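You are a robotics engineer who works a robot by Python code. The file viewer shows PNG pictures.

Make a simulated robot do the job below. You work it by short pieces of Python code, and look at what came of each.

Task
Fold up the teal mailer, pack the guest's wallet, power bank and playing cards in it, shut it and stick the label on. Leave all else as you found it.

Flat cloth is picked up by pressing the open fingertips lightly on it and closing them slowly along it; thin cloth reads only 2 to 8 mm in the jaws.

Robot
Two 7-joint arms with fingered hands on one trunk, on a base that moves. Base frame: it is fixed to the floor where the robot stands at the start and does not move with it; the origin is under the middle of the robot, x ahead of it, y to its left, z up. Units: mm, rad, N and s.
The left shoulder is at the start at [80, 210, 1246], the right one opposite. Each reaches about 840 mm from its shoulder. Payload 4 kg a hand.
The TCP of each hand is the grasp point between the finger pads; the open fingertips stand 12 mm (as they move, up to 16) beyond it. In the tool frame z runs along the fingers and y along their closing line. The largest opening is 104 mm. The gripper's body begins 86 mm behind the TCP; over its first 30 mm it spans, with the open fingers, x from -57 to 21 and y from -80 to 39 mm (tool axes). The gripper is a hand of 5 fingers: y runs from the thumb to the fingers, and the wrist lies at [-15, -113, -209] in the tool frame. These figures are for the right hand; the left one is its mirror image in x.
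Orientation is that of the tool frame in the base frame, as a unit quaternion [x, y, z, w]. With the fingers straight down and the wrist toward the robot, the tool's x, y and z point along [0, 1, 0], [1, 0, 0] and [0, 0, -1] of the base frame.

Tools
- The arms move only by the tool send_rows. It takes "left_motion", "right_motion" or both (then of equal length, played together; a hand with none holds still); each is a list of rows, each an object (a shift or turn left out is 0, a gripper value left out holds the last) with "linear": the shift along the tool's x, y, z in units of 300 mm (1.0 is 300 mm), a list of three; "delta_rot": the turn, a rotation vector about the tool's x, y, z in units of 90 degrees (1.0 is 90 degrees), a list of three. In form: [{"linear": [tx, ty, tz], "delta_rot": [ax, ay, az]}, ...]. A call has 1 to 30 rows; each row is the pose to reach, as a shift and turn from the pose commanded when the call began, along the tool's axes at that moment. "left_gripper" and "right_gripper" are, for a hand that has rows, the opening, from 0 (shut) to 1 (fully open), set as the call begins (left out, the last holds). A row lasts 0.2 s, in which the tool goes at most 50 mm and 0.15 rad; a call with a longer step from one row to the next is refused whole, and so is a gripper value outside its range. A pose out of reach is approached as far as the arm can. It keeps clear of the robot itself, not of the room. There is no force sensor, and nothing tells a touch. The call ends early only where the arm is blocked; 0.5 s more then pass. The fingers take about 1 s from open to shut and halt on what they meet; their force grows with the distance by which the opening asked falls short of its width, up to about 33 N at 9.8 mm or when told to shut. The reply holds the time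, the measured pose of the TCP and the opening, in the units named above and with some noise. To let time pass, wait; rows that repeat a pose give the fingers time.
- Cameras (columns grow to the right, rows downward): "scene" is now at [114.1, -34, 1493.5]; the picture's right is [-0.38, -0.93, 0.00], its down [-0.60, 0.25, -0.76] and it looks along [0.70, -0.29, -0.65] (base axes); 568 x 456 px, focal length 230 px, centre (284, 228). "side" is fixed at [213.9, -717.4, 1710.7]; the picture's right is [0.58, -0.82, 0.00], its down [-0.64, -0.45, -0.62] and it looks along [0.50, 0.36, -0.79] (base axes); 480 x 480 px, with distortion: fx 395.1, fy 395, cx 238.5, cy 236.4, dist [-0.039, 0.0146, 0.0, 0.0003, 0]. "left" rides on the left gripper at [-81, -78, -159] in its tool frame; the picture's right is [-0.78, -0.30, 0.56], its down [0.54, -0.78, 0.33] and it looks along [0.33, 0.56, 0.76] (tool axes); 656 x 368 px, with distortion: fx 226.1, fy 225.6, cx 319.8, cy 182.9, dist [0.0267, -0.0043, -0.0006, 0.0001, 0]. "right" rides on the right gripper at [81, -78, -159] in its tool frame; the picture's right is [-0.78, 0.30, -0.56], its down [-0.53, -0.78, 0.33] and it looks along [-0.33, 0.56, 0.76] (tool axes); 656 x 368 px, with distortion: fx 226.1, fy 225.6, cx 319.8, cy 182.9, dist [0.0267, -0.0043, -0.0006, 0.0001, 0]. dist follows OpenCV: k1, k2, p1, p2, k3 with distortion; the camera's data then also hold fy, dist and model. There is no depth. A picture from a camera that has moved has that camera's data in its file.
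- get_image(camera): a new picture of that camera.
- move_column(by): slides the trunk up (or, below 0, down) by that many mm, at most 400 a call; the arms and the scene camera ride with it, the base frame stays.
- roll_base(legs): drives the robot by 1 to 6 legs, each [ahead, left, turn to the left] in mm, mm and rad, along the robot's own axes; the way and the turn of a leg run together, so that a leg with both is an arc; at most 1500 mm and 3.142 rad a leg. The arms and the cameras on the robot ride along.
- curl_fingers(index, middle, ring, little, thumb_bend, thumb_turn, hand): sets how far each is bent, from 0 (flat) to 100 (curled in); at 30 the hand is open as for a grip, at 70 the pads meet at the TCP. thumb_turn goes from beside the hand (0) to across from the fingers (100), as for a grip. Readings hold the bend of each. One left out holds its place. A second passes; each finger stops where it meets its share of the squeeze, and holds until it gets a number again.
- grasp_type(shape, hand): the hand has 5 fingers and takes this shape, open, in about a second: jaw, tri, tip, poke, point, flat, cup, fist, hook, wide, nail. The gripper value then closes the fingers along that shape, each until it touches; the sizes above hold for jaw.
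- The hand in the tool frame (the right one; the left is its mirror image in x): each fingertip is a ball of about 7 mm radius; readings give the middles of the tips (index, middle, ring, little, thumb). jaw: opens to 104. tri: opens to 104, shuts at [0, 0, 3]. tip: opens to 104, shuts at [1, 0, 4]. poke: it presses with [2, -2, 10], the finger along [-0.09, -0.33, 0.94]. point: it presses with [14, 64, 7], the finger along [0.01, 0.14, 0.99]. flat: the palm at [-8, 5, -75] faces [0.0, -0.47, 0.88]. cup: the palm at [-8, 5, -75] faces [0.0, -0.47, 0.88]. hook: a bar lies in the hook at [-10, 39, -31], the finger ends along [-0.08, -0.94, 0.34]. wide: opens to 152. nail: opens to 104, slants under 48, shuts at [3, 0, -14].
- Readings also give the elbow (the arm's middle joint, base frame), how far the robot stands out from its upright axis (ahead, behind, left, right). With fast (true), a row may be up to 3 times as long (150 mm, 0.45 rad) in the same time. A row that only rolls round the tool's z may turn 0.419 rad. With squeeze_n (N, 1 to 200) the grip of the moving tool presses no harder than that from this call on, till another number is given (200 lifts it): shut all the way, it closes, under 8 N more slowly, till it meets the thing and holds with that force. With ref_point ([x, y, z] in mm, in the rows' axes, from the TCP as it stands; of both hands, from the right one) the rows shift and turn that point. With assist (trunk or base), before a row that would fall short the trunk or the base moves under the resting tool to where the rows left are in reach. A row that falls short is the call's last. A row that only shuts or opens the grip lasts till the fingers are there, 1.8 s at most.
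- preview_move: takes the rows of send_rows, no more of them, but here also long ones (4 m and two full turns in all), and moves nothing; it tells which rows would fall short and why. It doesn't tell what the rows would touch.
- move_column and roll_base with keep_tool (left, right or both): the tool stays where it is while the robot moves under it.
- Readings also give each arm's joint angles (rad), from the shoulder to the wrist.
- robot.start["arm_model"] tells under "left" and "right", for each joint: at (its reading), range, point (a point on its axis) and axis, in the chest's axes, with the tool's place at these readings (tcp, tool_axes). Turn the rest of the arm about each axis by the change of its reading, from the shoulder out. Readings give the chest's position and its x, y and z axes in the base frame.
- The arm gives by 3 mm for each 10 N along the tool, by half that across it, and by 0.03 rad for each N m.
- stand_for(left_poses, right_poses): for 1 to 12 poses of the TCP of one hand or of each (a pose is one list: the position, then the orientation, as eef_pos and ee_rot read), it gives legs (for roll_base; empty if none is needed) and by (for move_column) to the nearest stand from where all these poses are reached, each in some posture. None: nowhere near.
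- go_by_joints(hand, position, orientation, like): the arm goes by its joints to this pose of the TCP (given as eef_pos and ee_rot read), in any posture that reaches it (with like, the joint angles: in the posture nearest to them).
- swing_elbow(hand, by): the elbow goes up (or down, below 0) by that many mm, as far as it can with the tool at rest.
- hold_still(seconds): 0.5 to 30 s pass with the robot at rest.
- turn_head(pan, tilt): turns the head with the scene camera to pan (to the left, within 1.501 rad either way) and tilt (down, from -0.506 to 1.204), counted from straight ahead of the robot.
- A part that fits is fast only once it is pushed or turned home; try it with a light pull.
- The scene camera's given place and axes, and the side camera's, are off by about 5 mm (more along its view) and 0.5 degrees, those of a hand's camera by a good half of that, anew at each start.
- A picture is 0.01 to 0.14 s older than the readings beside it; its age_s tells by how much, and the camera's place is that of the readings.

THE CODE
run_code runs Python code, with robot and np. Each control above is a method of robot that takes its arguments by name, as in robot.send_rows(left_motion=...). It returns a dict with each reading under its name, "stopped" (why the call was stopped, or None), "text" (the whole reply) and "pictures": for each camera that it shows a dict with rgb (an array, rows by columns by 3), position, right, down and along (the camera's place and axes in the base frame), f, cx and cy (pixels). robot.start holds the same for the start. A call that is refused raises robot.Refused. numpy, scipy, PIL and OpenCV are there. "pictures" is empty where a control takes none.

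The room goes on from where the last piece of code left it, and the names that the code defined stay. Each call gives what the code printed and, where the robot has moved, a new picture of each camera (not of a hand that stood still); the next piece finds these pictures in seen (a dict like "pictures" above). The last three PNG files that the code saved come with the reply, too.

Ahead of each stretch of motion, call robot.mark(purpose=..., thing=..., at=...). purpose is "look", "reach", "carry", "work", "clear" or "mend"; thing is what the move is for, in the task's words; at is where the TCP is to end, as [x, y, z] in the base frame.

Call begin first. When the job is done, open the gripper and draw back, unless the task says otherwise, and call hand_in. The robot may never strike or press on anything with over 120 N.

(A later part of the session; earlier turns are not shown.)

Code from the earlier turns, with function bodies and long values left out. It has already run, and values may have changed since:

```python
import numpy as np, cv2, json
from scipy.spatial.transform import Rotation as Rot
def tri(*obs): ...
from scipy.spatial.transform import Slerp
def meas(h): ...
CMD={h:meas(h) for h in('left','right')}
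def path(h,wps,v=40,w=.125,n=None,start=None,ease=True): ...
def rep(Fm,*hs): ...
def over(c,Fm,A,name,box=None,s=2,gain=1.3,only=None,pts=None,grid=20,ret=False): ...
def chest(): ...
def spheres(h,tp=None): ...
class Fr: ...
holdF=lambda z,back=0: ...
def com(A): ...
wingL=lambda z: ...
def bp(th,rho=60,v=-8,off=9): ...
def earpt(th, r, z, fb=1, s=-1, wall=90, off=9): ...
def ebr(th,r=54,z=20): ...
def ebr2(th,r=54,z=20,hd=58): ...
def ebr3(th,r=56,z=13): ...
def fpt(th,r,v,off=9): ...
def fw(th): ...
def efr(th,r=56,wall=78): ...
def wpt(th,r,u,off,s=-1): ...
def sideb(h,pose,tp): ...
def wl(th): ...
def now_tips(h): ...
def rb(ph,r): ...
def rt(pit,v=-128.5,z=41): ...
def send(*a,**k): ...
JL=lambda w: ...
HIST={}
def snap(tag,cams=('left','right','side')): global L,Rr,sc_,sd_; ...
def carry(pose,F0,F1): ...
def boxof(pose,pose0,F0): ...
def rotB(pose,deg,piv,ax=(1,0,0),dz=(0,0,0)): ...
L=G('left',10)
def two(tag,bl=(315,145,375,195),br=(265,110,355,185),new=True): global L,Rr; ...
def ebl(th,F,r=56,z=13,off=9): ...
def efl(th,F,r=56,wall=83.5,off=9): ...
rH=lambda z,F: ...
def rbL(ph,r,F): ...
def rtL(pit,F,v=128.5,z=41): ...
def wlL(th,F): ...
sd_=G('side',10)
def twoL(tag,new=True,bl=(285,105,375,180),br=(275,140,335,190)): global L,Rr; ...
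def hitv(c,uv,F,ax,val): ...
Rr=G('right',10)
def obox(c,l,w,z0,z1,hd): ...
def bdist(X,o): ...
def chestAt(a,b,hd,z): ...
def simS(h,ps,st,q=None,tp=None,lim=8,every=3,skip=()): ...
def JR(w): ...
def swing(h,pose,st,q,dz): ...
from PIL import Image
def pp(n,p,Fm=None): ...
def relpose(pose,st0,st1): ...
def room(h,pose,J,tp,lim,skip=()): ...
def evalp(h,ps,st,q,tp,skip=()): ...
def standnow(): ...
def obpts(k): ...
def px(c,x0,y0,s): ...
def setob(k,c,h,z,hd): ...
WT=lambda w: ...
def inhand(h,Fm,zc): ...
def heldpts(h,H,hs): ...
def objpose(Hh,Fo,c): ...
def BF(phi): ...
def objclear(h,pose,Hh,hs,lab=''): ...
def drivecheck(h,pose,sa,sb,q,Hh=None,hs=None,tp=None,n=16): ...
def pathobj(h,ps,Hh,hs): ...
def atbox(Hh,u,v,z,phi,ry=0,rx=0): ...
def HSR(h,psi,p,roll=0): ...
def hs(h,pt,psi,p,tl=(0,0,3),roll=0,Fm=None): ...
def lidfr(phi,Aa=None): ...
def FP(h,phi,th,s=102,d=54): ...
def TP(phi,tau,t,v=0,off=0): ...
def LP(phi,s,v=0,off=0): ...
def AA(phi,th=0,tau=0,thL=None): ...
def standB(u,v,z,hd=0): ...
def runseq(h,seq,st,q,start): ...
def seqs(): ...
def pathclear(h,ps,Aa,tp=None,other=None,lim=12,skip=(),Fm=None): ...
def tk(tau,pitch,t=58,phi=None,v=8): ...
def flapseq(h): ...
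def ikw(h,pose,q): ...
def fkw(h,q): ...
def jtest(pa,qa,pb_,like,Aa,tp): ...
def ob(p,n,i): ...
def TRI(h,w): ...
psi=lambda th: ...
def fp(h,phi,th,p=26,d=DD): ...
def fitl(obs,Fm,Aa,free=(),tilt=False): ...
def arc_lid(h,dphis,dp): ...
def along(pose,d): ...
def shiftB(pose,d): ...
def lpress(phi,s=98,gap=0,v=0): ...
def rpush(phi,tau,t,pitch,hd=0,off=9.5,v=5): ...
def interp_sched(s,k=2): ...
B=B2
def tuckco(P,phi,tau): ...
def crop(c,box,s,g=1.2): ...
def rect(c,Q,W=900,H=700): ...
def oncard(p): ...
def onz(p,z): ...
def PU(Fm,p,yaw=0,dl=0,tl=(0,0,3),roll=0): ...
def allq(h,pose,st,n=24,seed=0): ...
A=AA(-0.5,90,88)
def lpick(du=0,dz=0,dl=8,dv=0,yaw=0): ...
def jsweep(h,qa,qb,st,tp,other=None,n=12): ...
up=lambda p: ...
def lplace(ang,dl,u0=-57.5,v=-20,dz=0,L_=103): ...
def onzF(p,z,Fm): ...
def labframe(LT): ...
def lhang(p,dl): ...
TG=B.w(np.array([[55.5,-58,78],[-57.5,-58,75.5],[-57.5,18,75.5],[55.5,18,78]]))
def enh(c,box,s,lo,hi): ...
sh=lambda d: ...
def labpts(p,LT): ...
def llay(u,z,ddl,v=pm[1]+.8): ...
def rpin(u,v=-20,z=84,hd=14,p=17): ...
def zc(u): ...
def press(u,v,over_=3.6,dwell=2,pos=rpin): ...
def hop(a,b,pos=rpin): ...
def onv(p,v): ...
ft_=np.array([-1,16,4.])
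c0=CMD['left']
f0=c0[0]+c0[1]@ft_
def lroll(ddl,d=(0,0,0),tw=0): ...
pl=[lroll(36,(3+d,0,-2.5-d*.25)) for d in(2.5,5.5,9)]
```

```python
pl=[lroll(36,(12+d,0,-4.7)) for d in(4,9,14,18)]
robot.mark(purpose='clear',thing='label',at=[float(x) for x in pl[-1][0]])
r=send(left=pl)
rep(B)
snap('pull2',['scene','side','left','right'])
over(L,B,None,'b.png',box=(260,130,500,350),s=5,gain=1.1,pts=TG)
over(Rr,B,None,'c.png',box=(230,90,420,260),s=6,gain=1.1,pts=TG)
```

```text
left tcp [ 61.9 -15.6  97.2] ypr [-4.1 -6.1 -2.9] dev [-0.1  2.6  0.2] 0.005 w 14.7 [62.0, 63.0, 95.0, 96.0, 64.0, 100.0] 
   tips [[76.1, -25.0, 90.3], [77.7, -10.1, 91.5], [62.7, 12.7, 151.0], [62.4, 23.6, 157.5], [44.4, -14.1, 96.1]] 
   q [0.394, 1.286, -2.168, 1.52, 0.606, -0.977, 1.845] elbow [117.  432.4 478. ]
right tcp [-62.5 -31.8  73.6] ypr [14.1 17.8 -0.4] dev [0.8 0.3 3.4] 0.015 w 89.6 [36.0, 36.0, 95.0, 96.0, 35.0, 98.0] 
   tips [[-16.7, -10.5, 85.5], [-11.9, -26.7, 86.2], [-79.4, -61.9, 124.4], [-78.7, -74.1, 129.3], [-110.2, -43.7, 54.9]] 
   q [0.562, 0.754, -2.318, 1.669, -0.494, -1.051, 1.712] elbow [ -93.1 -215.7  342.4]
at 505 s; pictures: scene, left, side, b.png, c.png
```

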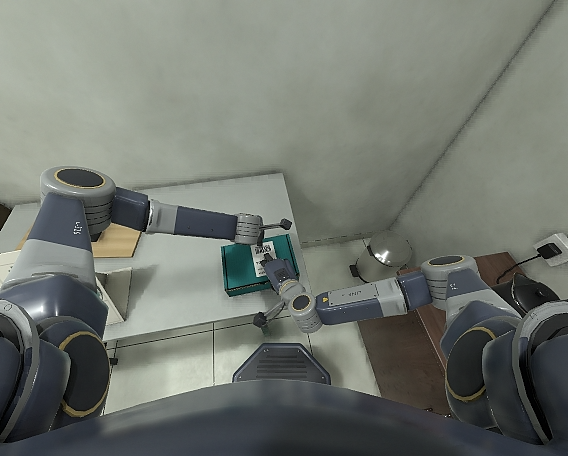

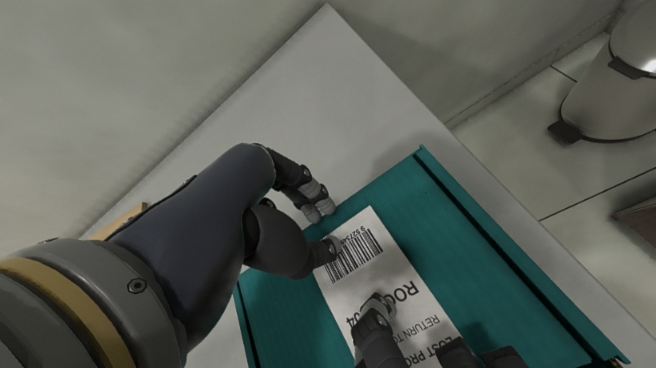

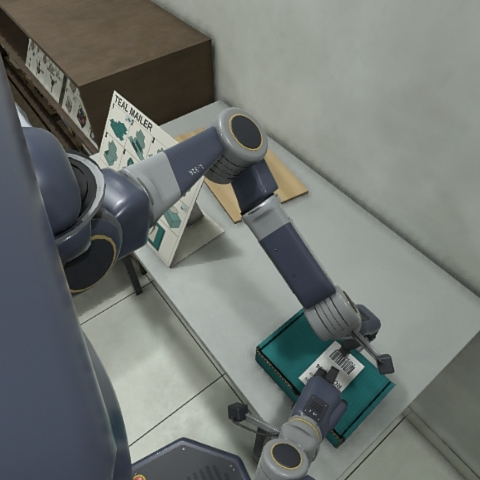

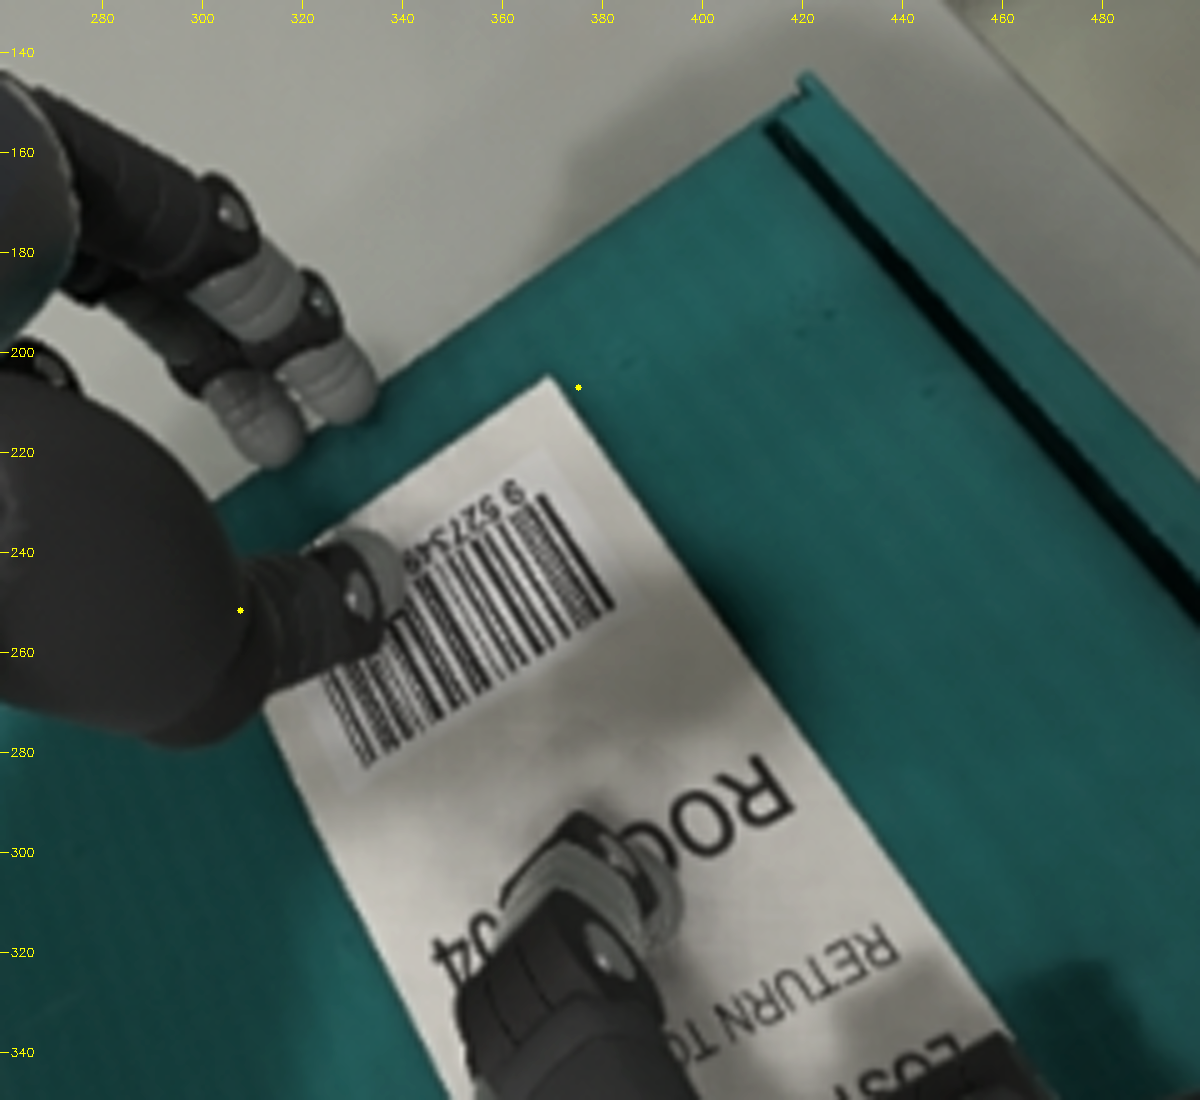

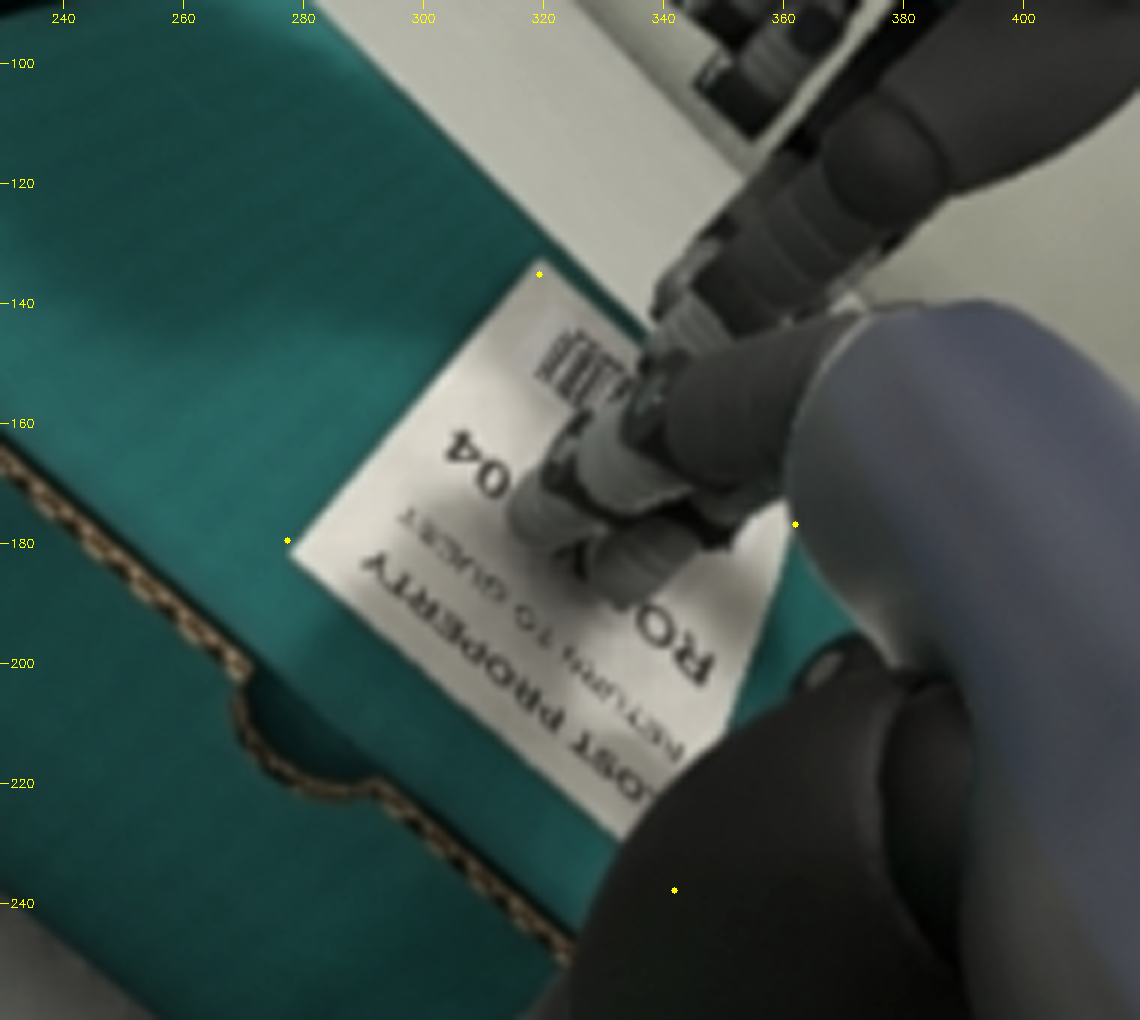

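```python
FL36=(0,25,3.7)
def lp(u,v,z): return PU(B,[u,v-1.5,z],180,93,tl=FL36)
pl=path('left',[(CMD['left'][0]+[0,0,9],CMD['left'][1]),lp(58,-10,104),lp(47,-2,97)],n=7)
pl+=press(47,-2,4,pos=lp)+hop((47,-2),(47,-38),pos=lp)+press(47,-38,4,pos=lp)
rfin=B.pose([-135,-150,200],20,20)
pr=path('right',[(CMD['right'][0]+B.R@np.array([-3,0,16.]),CMD['right'][1]),rpin(-62,-60,150),rfin],n=9)
print(pathclear('left',pl,A,TRI('left',36),other=(pr,TRI('right',104)),lim=6),pathclear('right',pr,A,TRI('right',104),lim=10,skip=('lid',)))
print(B.l(pl[10][0]+TRI('left',36)@pl[10][1].T).round(1))
simS('left',pl,None,tp=TRI('left',36),skip=('box',),every=6);simS('right',pr,None,tp=TRI('right',104),skip=('box',),every=4)
```

```text
{'thD:other midD': (30, 0), 'cam:other midP': (20, 5), 'cam:other idxP': (11, 6), 'thD:lid': (-5, 9), 'cam:other idxD': (-2, 16), 'idxD:lid': (-3, 9), 'midD:lid': (-4, 9)} {}
[[ 47.  -12.5  83.5]
 [ 47.    5.5  82.5]
 [ 12.   21.1 138.7]
 [ 10.7  33.  144.7]
 [ -4.   -3.5  81.8]]
0 e0 [0.39, 1.31, -2.16, 1.53, 0.63, -0.98, 1.83] el [119. 431. 483.] wr [122. 176. 325.] {}
6 e0 [0.35, 1.21, -2.24, 1.67, 0.36, -1.28, 2.12] el [115. 417. 457.] wr [ 46. 169. 302.] {}
12 e0 [0.35, 1.2, -2.24, 1.65, 0.35, -1.27, 2.13] el [115. 416. 454.] wr [ 46. 169. 297.] {}
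18 e0 [0.23, 1.16, -2.18, 1.54, 0.39, -1.28, 2.11] el [115. 383. 441.] wr [ 47. 133. 288.] {}
0 e0 [0.57, 0.77, -2.3, 1.71, -0.45, -1.06, 1.68] el [ -89. -219.  346.] wr [-74.  65. 251.] {}
4 e0 [0.79, 0.98, -2.53, 2.07, -0.49, -1.17, 1.71] el [-103. -279.  397.] wr [-123.   10.  315.] {}
5 e6 [0.98, 0.98, -2.54, 2.14, -0.49, -1.05, 1.56] el [-147. -302.  399.] wr [-123.   -9.  332.] {}
6 e10 [1.18, 1.02, -2.54, 2.21, -0.45, -0.91, 1.41] el [-195. -320.  408.] wr [-123.  -34.  349.] {}
7 e10 [1.43, 1.05, -2.54, 2.25, -0.37, -0.7, 1.2] el [-262. -326.  415.] wr [-125.  -64.  361.] {}
8 e8 [1.55, 1.05, -2.54, 2.27, -0.31, -0.61, 1.08] el [-294. -323.  417.] wr [-128.  -77.  364.] {}
at 505 s; pictures: none, as the robot has not moved
```

```python
FR36=(0,25,3.7)
def rp(u,v,z): return B.pose([u,v,z],6,2.5,tl=FR36)
lfin=(CMD['left'][0]+B.R@np.array([30,210,150.]),Rot.from_rotvec(B.R@np.array([0,-1.,0])*np.radians(-20)).as_matrix()@CMD['left'][1])
pl=path('left',[(CMD['left'][0]+B.R@np.array([14,8,25.]),CMD['left'][1]),lfin],v=38)
c0=CMD['right']
pr=[(c0[0]+B.R@np.array([-2,0,7.]),c0[1])];pr+=path('right',[(c0[0]+B.R@np.array([-8,0,34.]),Slerp([0,1],Rot.from_matrix([c0[1],rp(0,0,0)[1]]))(.4).as_matrix()),rp(15,-10,116),rp(47,-3,99)],start=pr[0],n=9)
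n0=len(pr)
pr+=press(47,-3,4,pos=rp)+hop((47,-3),(47,-37),pos=rp)+press(47,-37,4,pos=rp)
tpw=lambda i: TRI('right',max(36,88-15*i))
for i in range(n0): print(i,pathclear('right',[pr[i]],A,tpw(i),other=(pl[min(i,len(pl)-1)],TRI('left',60)),lim=10),pathclear('right',[pr[i]],A,TRI('right',36),lim=4))
print(pathclear('left',pl,A,TRI('left',104),lim=10))
print(B.l(pr[n0+3][0]+TRI('right',36)@pr[n0+3][1].T).round(1))
simS('left',pl,None,tp=TRI('left',104),skip=('box',),every=4);simS('right',pr,None,tp=TRI('right',36),skip=('box',),every=6)
```

```text
0 {'idxD:lid': (3, 0), 'midD:lid': (2, 0)} {'thD:F': (-2, 0), 'idxD:lid': (-4, 0), 'midD:lid': (-5, 0)}
1 {'idxD:lid': (9, 0), 'midD:lid': (8, 0)} {'thD:F': (1, 0), 'idxD:lid': (4, 0), 'midD:lid': (3, 0)}
2 {} {}
3 {} {}
4 {} {}
5 {} {}
6 {} {}
7 {} {}
8 {} {}
9 {} {}
{}
[[ 46.    5.9  83.5]
 [ 48.  -11.9  82.5]
 [ 15.3 -31.1 139. ]
 [ 15.3 -43.  145. ]
 [ -3.7  -8.3  82.3]]
0 e0 [0.41, 1.33, -2.15, 1.53, 0.66, -0.97, 1.8] el [119. 436. 490.] wr [131. 181. 332.] {}
4 e0 [0.65, 1.61, -2.05, 1.58, 1.24, -0.89, 1.29] el [ 96. 504. 570.] wr [200. 259. 431.] {}
8 e0 [1.0, 1.72, -1.97, 1.58, 1.65, -0.98, 0.73] el [ 26. 582. 601.] wr [224. 390. 483.] {}
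0 e0 [0.56, 0.77, -2.31, 1.68, -0.46, -1.05, 1.7] el [ -90. -218.  344.] wr [-74.  65. 244.] {}
6 e0 [0.3, 0.83, -1.83, 1.63, 0.11, -1.2, 1.36] el [ -48. -180.  352.] wr [ 12. 113. 321.] {}
12 e0 [0.18, 0.83, -1.76, 1.4, 0.15, -1.06, 1.34] el [ -37. -156.  351.] wr [ 52. 125. 290.] {}
18 e0 [0.32, 0.84, -1.82, 1.48, 0.16, -1.03, 1.29] el [ -49. -185.  355.] wr [ 53.  91. 294.] {}
21 e0 [0.32, 0.84, -1.82, 1.46, 0.15, -1.02, 1.3] el [ -50. -184.  353.] wr [ 53.  91. 290.] {}
at 505 s; pictures: none, as the robot has not moved
```

```python
pr[0]=(c0[0]+B.R@np.array([-3,0,14.]),c0[1]);pr[1]=(c0[0]+B.R@np.array([-5,0,24.]),pr[1][1])
print([B.l(p[0]).round().tolist() for p in pr[:5]])
pr=pr[:2]+[p for p in pr[2:] ]
pr[2]=(np.r_[pr[2][0][:2],max(pr[2][0][2],pr[1][0][2]+6)],pr[2][1])
robot.mark(purpose='work',thing='press the label onto the lid',at=[float(x) for x in pr[-1][0]])
r=send(left=pl,right=pr,lg=1.0,rg=36/104)
rep(B)
snap('pressed3',['scene','side','left','right'])
over(L,B,None,'b.png',s=2,gain=1.1,pts=TG)
over(Rr,B,None,'c.png',box=(220,110,420,300),s=5,gain=1.1,pts=TG)
```

```text
[[-66.0, -32.0, 84.0], [-68.0, -32.0, 94.0], [-71.0, -32.0, 99.0], [-70.0, -31.0, 107.0], [-57.0, -27.0, 112.0]]
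left tcp [ 91.3 193.3 248.7] ypr [ -2.9 -26.4  -4.5] dev [-0.6  1.5  1.7] 0.007 w 98.1 [31.0, 30.0, 95.0, 96.0, 33.0, 97.0] 
   tips [[138.9, 180.0, 221.3], [142.2, 196.7, 218.9], [110.8, 222.0, 298.6], [112.8, 232.9, 304.8], [36.4, 197.5, 273.1]] 
   q [1.021, 1.709, -1.946, 1.595, 1.637, -1.0, 0.733] elbow [ 20.7 585.6 597.9]
right tcp [ 23.2 -38.4  90.8] ypr [ 6.   2.1 -0. ] dev [1.2 1.2 5.4] 0.006 w 37.9 [56.0, 56.0, 95.0, 96.0, 55.0, 100.0] 
   tips [[47.8, -26.5, 88.4], [49.8, -45.1, 88.0], [16.5, -64.3, 145.3], [17.2, -76.5, 152.3], [-3.2, -41.7, 86.4]] 
   q [0.318, 0.855, -1.822, 1.484, 0.175, -1.04, 1.297] elbow [ -50.9 -185.   357.9]
at 510 s; pictures: scene, right, left, side, b.png, c.png
```

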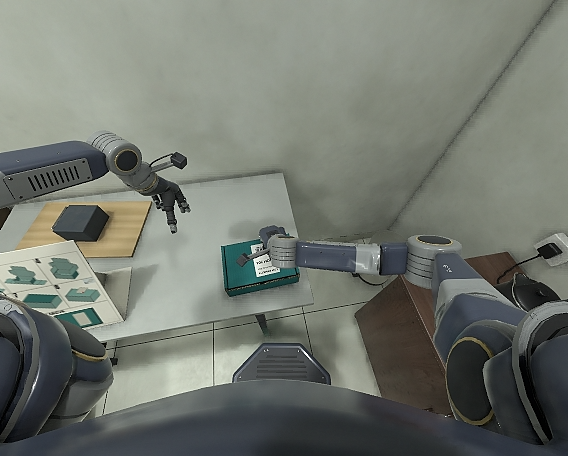

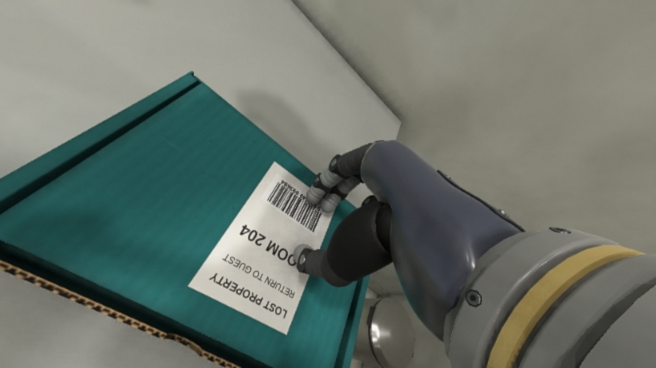

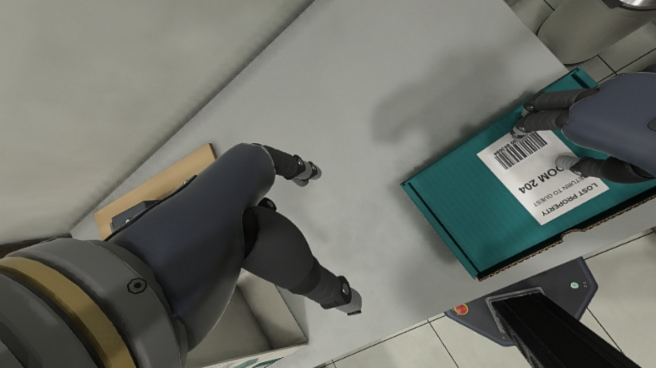

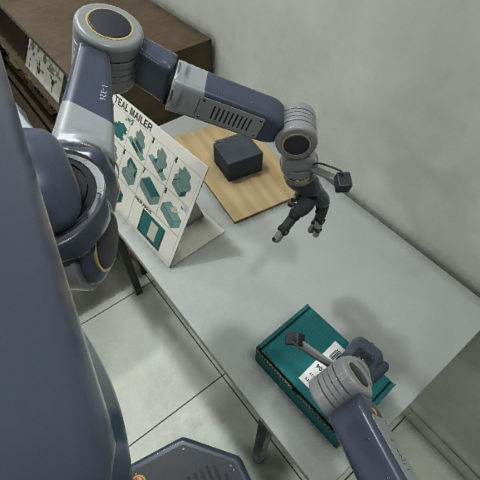

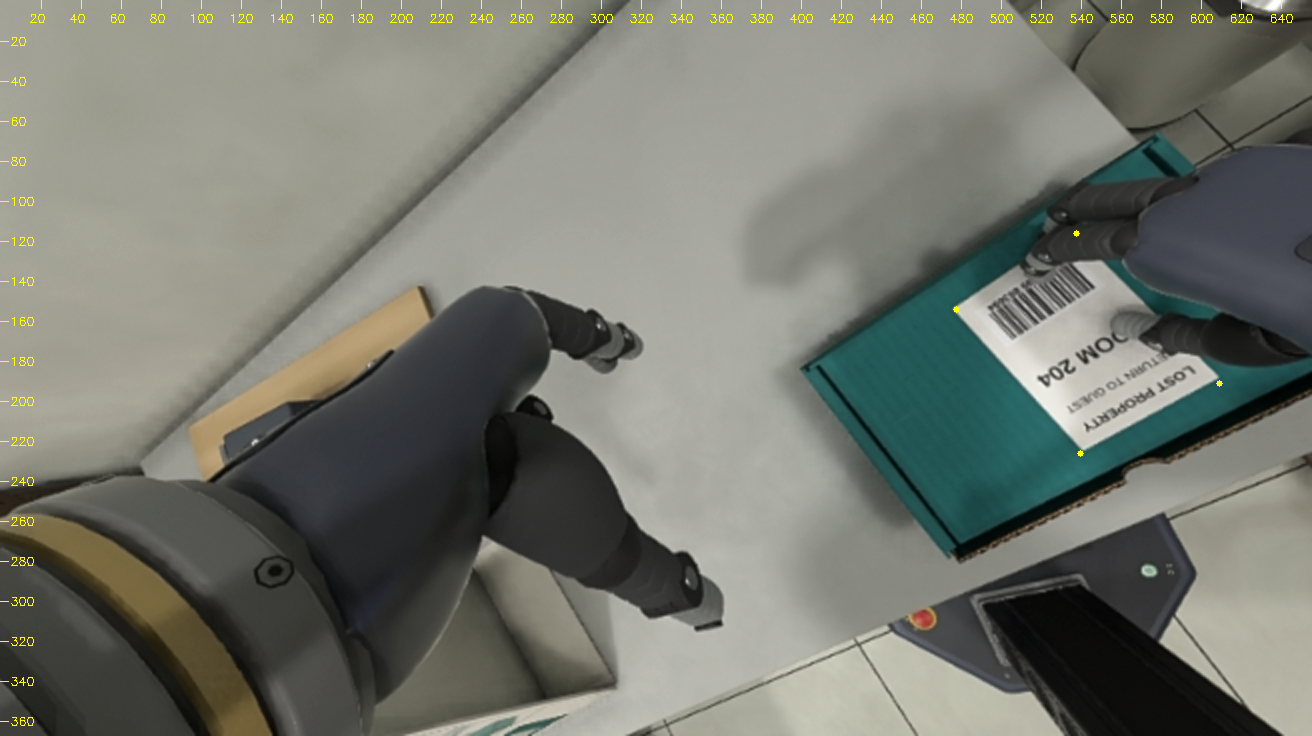

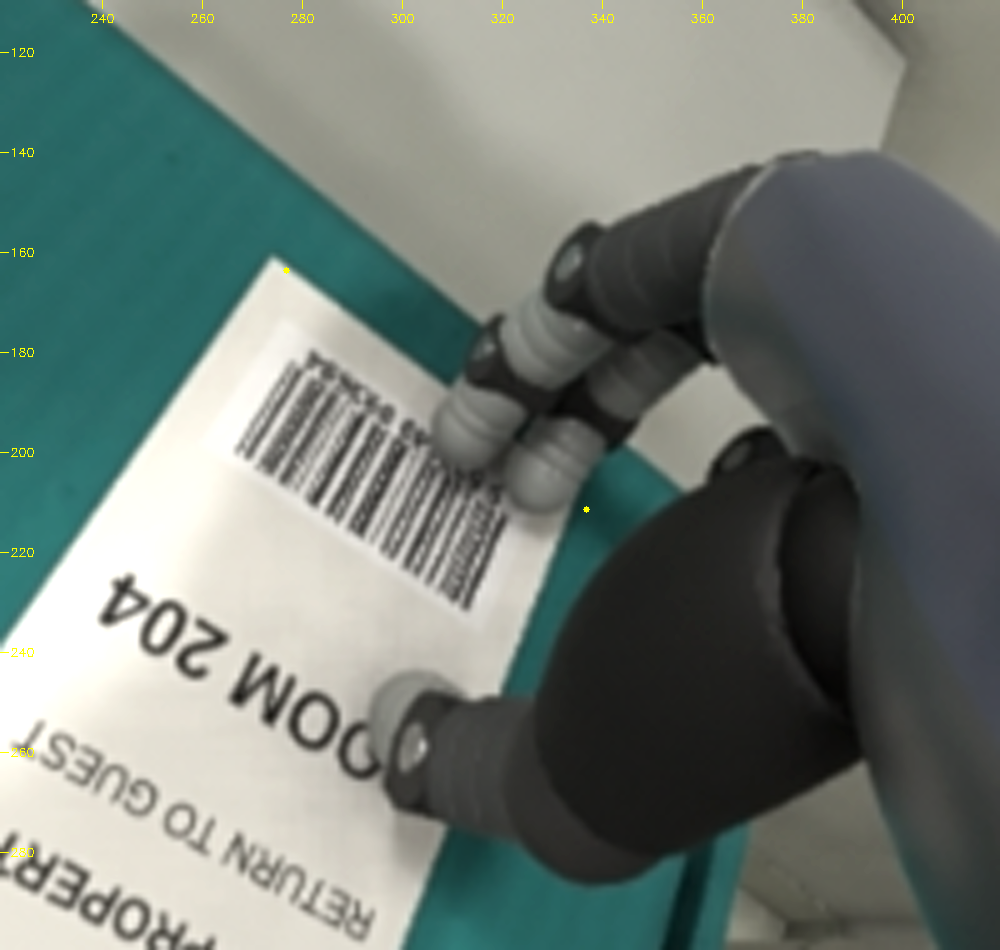

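```python
Image.fromarray(crop(L,(460,100,620,240),7,1.1)).save('a.png')
Image.fromarray(crop(Rr,(170,145,350,345),5,1.0)).save('b.png')
Image.fromarray(crop(HIST['pull2']['left'],(290,190,420,300),8,1.3)).save('c.png')
```

```text
at 510 s; pictures: a.png, b.png, c.png
```

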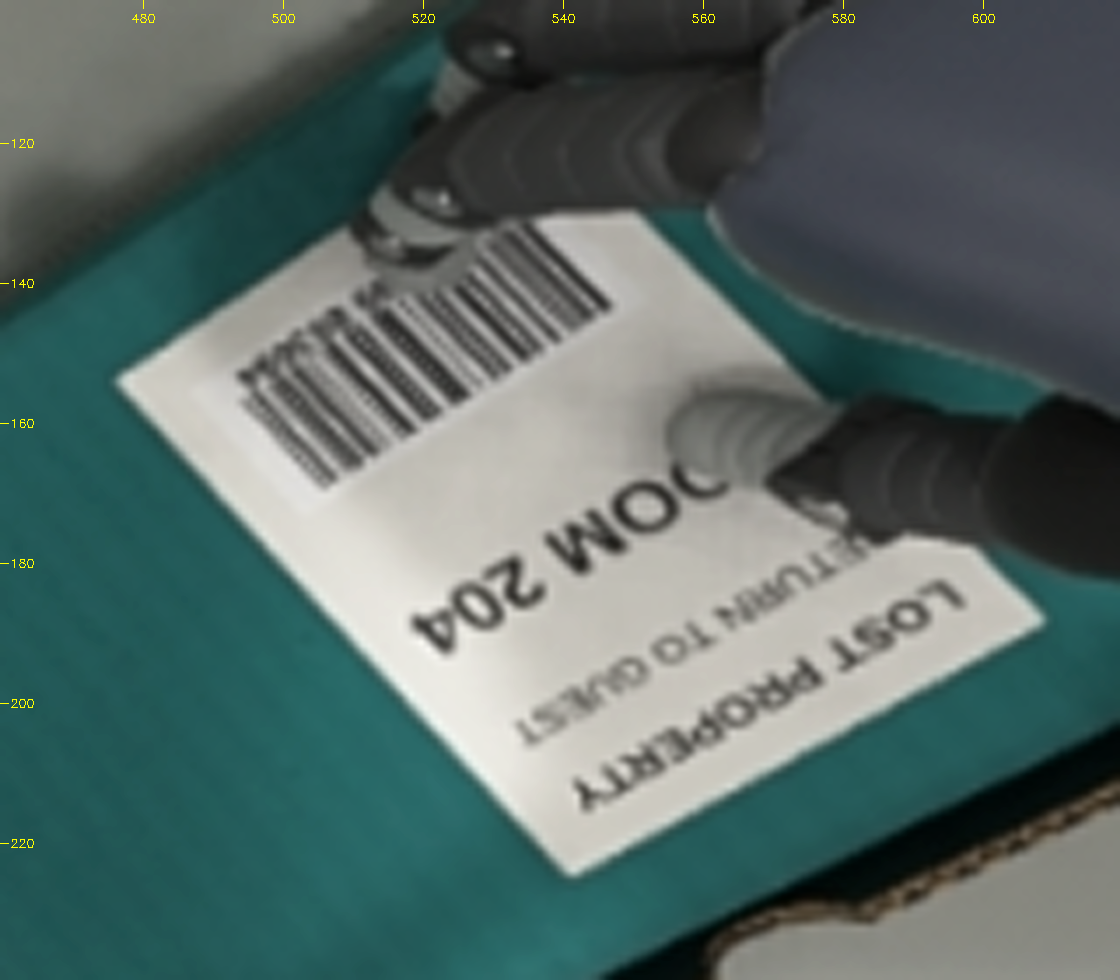

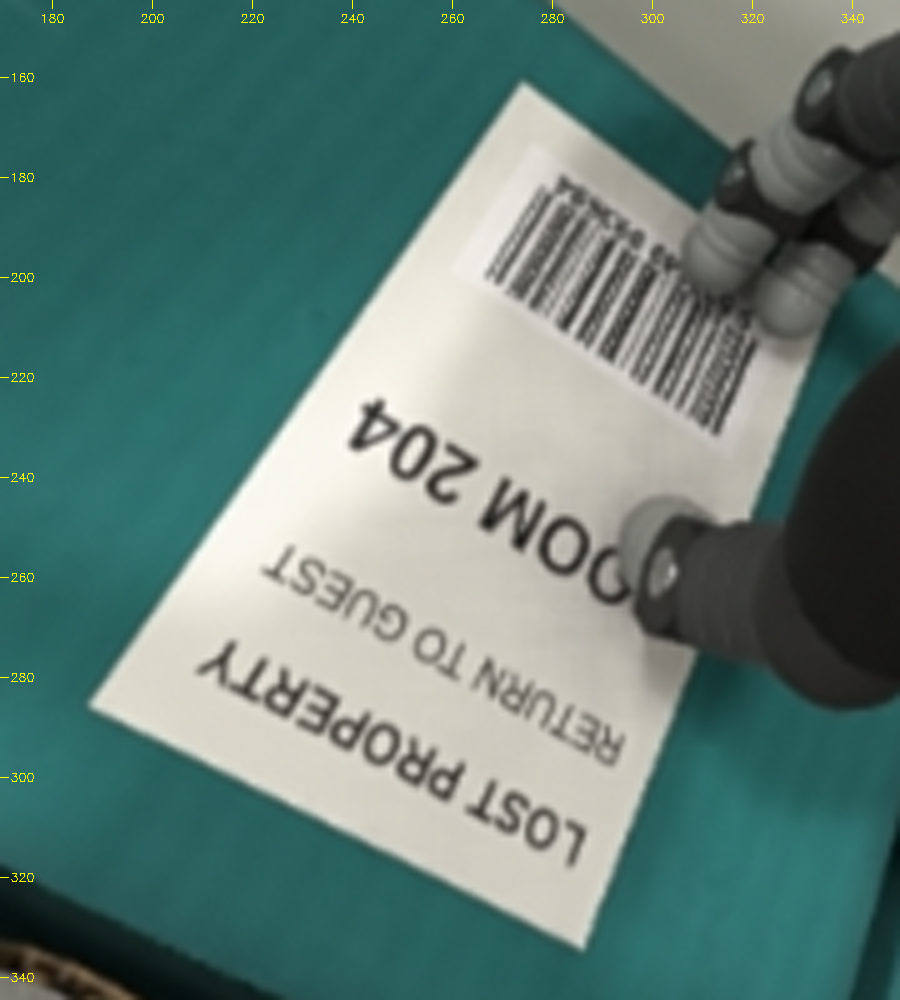

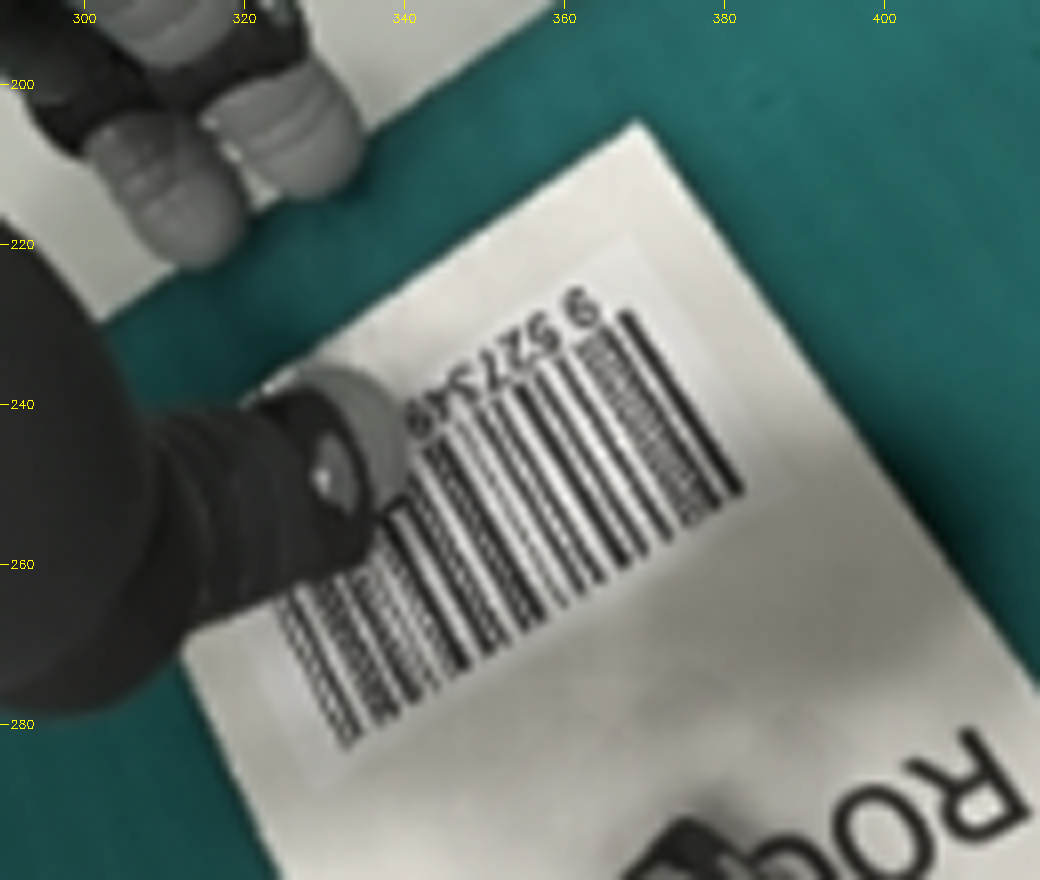

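```python
l_=px(L,460,100,7);r_=px(Rr,170,145,5)
for nm,o in(('back L',(l_(116,381),r_(523,81))),('front L',(l_(572,879),r_(89,705))),('front R',(l_(1048,622),r_(585,950)))):
    X,e=tri(*o);print(nm,B.l(X).round(1),e)
z1=zc(47)-.8
pr=[rp(47,-37,z1),rp(47,-34,z1),rp(47,-30,z1)]
robot.mark(purpose='work',thing='rub the label to check that it sticks',at=[float(x) for x in pr[-1][0]])
r=send(right=pr)
rep(B,'right')
snap('rub',['scene','side','left','right'])
a=crop(HIST['pressed3']['left'],(390,55,640,290),3,1.1);b=crop(L,(390,55,640,290),3,1.1)
d=np.clip(np.abs(a.astype(int)-b)*3,0,255).astype(np.uint8)
Image.fromarray(np.hstack([b,d])).save('a.png')
```

```text
back L [56.7 20.4 78. ] [1.0, 1.0]
front L [-57.1  17.3  76.6] [0.8, 0.8]
front R [-55.  -59.2  74.8] [0.9, 0.9]
right tcp [ 22.2 -33.2  89.9] ypr [ 6.1  2.2 -0.1] dev [ 0.2 -0.6  1.3] 0.005 w 36.1 [56.0, 56.0, 95.0, 96.0, 57.0, 100.0] 
   tips [[46.8, -21.2, 87.5], [48.8, -39.8, 87.1], [15.4, -59.1, 144.4], [16.1, -71.2, 151.4], [-3.7, -36.9, 86.3]] 
   q [0.295, 0.852, -1.81, 1.478, 0.169, -1.052, 1.3] elbow [ -45.9 -179.1  354.1]
at 511 s; pictures: scene, right, side, a.png
```

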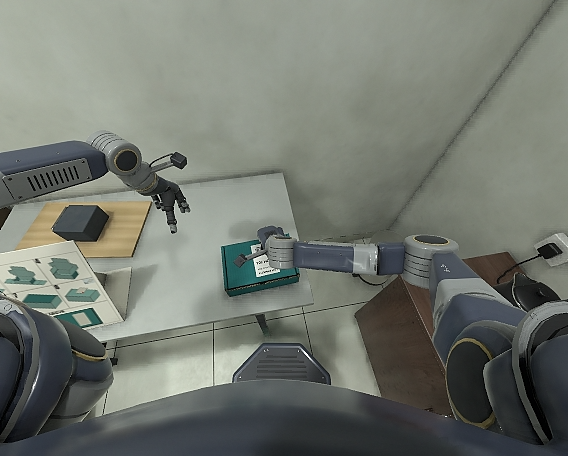

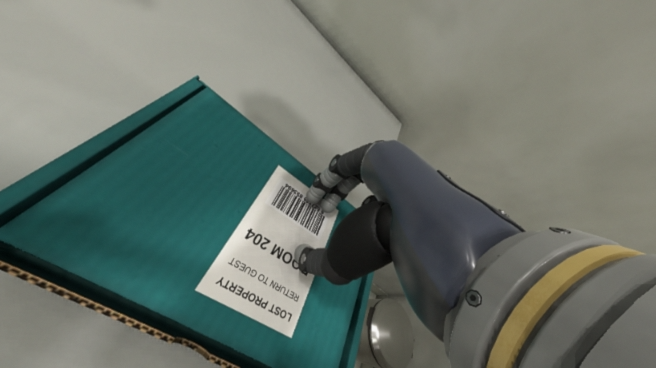

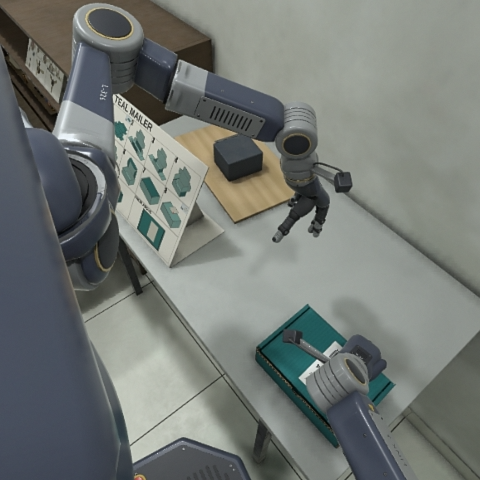

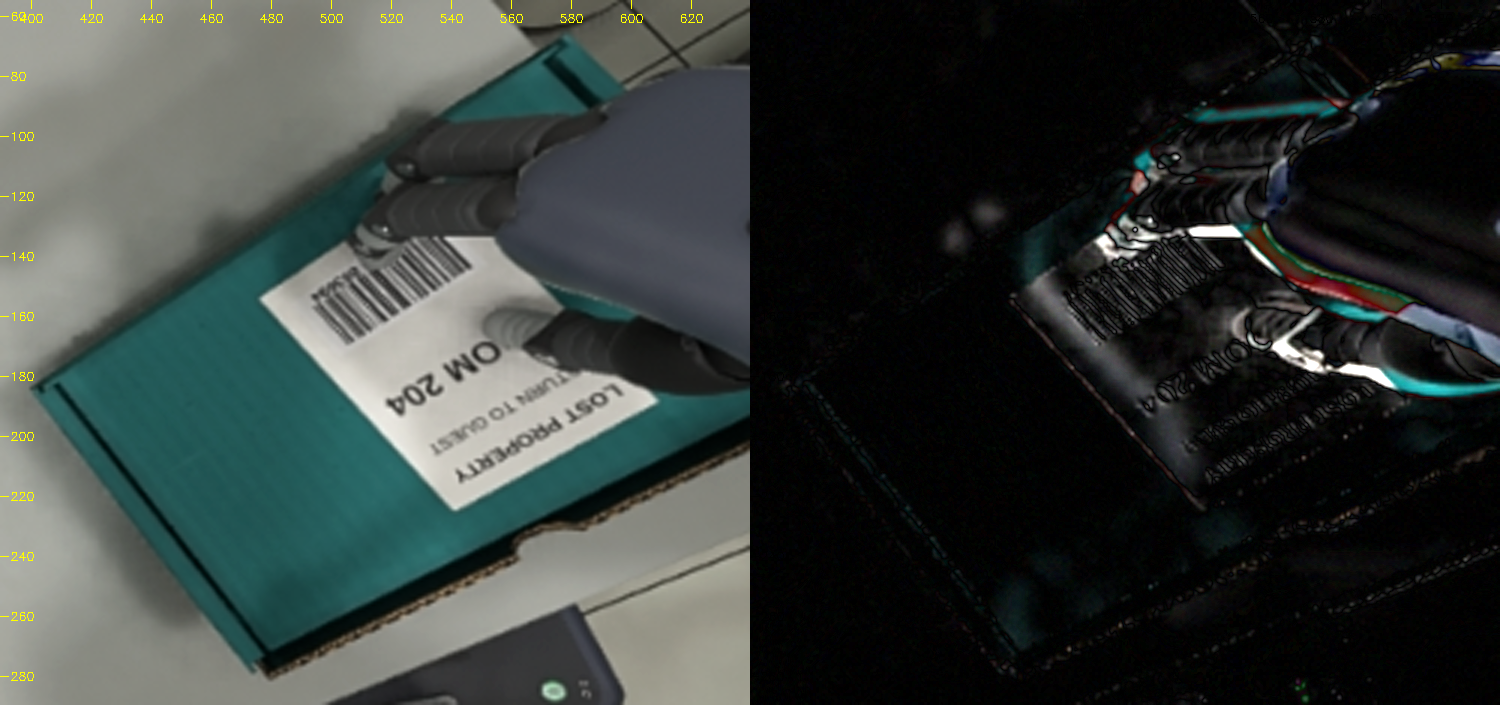

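```python
c0=CMD['right'];rfin=B.pose([-20,-200,215],12,12)
pr=[(c0[0]+[0,0,14],c0[1])];pr+=path('right',[(c0[0]+B.R@np.array([-6,-20,60.]),c0[1]),rfin],start=pr[0],v=38)
simS('right',pr,None,tp=TRI('right',104),every=3,skip=('box',))
print(pathclear('right',pr[1:],A,TRI('right',104),lim=10))
robot.mark(purpose='clear',thing='teal mailer',at=[float(x) for x in rfin[0]])
r=send(right=pr,rg=1.0)
rep(B)
snap('final',['scene','side','left','right'])
Image.fromarray(crop(sd_,(240,290,410,460),6,1.2)).save('a.png')
Image.fromarray(crop(L,(380,40,656,300),4,1.15)).save('b.png')
first=HIST['lowpinch']['side']
Image.fromarray(np.hstack([crop(first,(0,0,480,300),2,1)[:, :760],crop(sd_,(0,0,480,300),2,1)[:, :760]])).save('c.png')
```

```text
0 e0 [0.31, 0.87, -1.8, 1.51, 0.18, -1.07, 1.29] el [ -43. -182.  359.] wr [ 53.  98. 307.] {}
3 e0 [0.54, 0.98, -1.84, 1.8, 0.26, -1.14, 1.2] el [ -62. -237.  387.] wr [ 35.  47. 372.] {}
6 e0 [1.03, 1.16, -2.01, 2.04, 0.28, -0.85, 1.06] el [-158. -324.  438.] wr [ -3. -69. 398.] {}
7 e0 [1.12, 1.2, -2.05, 2.05, 0.29, -0.76, 1.04] el [-179. -333.  450.] wr [ -9. -92. 396.] {}
{}
left tcp [ 89.6 193.1 248.1] ypr [ -2.9 -26.4  -4.5] dev [-2.3  1.3  1.1] 0.007 w 98.1 [31.0, 30.0, 95.0, 96.0, 33.0, 97.0] 
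   tips [[137.2, 179.8, 220.7], [140.5, 196.4, 218.3], [109.1, 221.7, 298.0], [111.1, 232.7, 304.2], [34.7, 197.3, 272.5]] 
   q [1.021, 1.71, -1.946, 1.597, 1.639, -1.002, 0.733] elbow [ 25.1 588.2 599.9]
right tcp [ -21.2 -199.5  215.5] ypr [11.9 11.9 -0.1] dev [-1.2  0.5  0.5] 0.003 w 97.8 [30.0, 30.0, 95.0, 96.0, 35.0, 97.0] 
   tips [[34.2, -178.4, 225.2], [37.5, -196.0, 222.9], [-34.1, -227.8, 267.7], [-33.3, -240.1, 274.5], [-78.7, -211.0, 201.7]] 
   q [1.112, 1.196, -2.04, 2.061, 0.283, -0.784, 1.04] elbow [-177.1 -333.4  447.8]
at 524 s; pictures: scene, right, side, a.png, b.png, c.png
```

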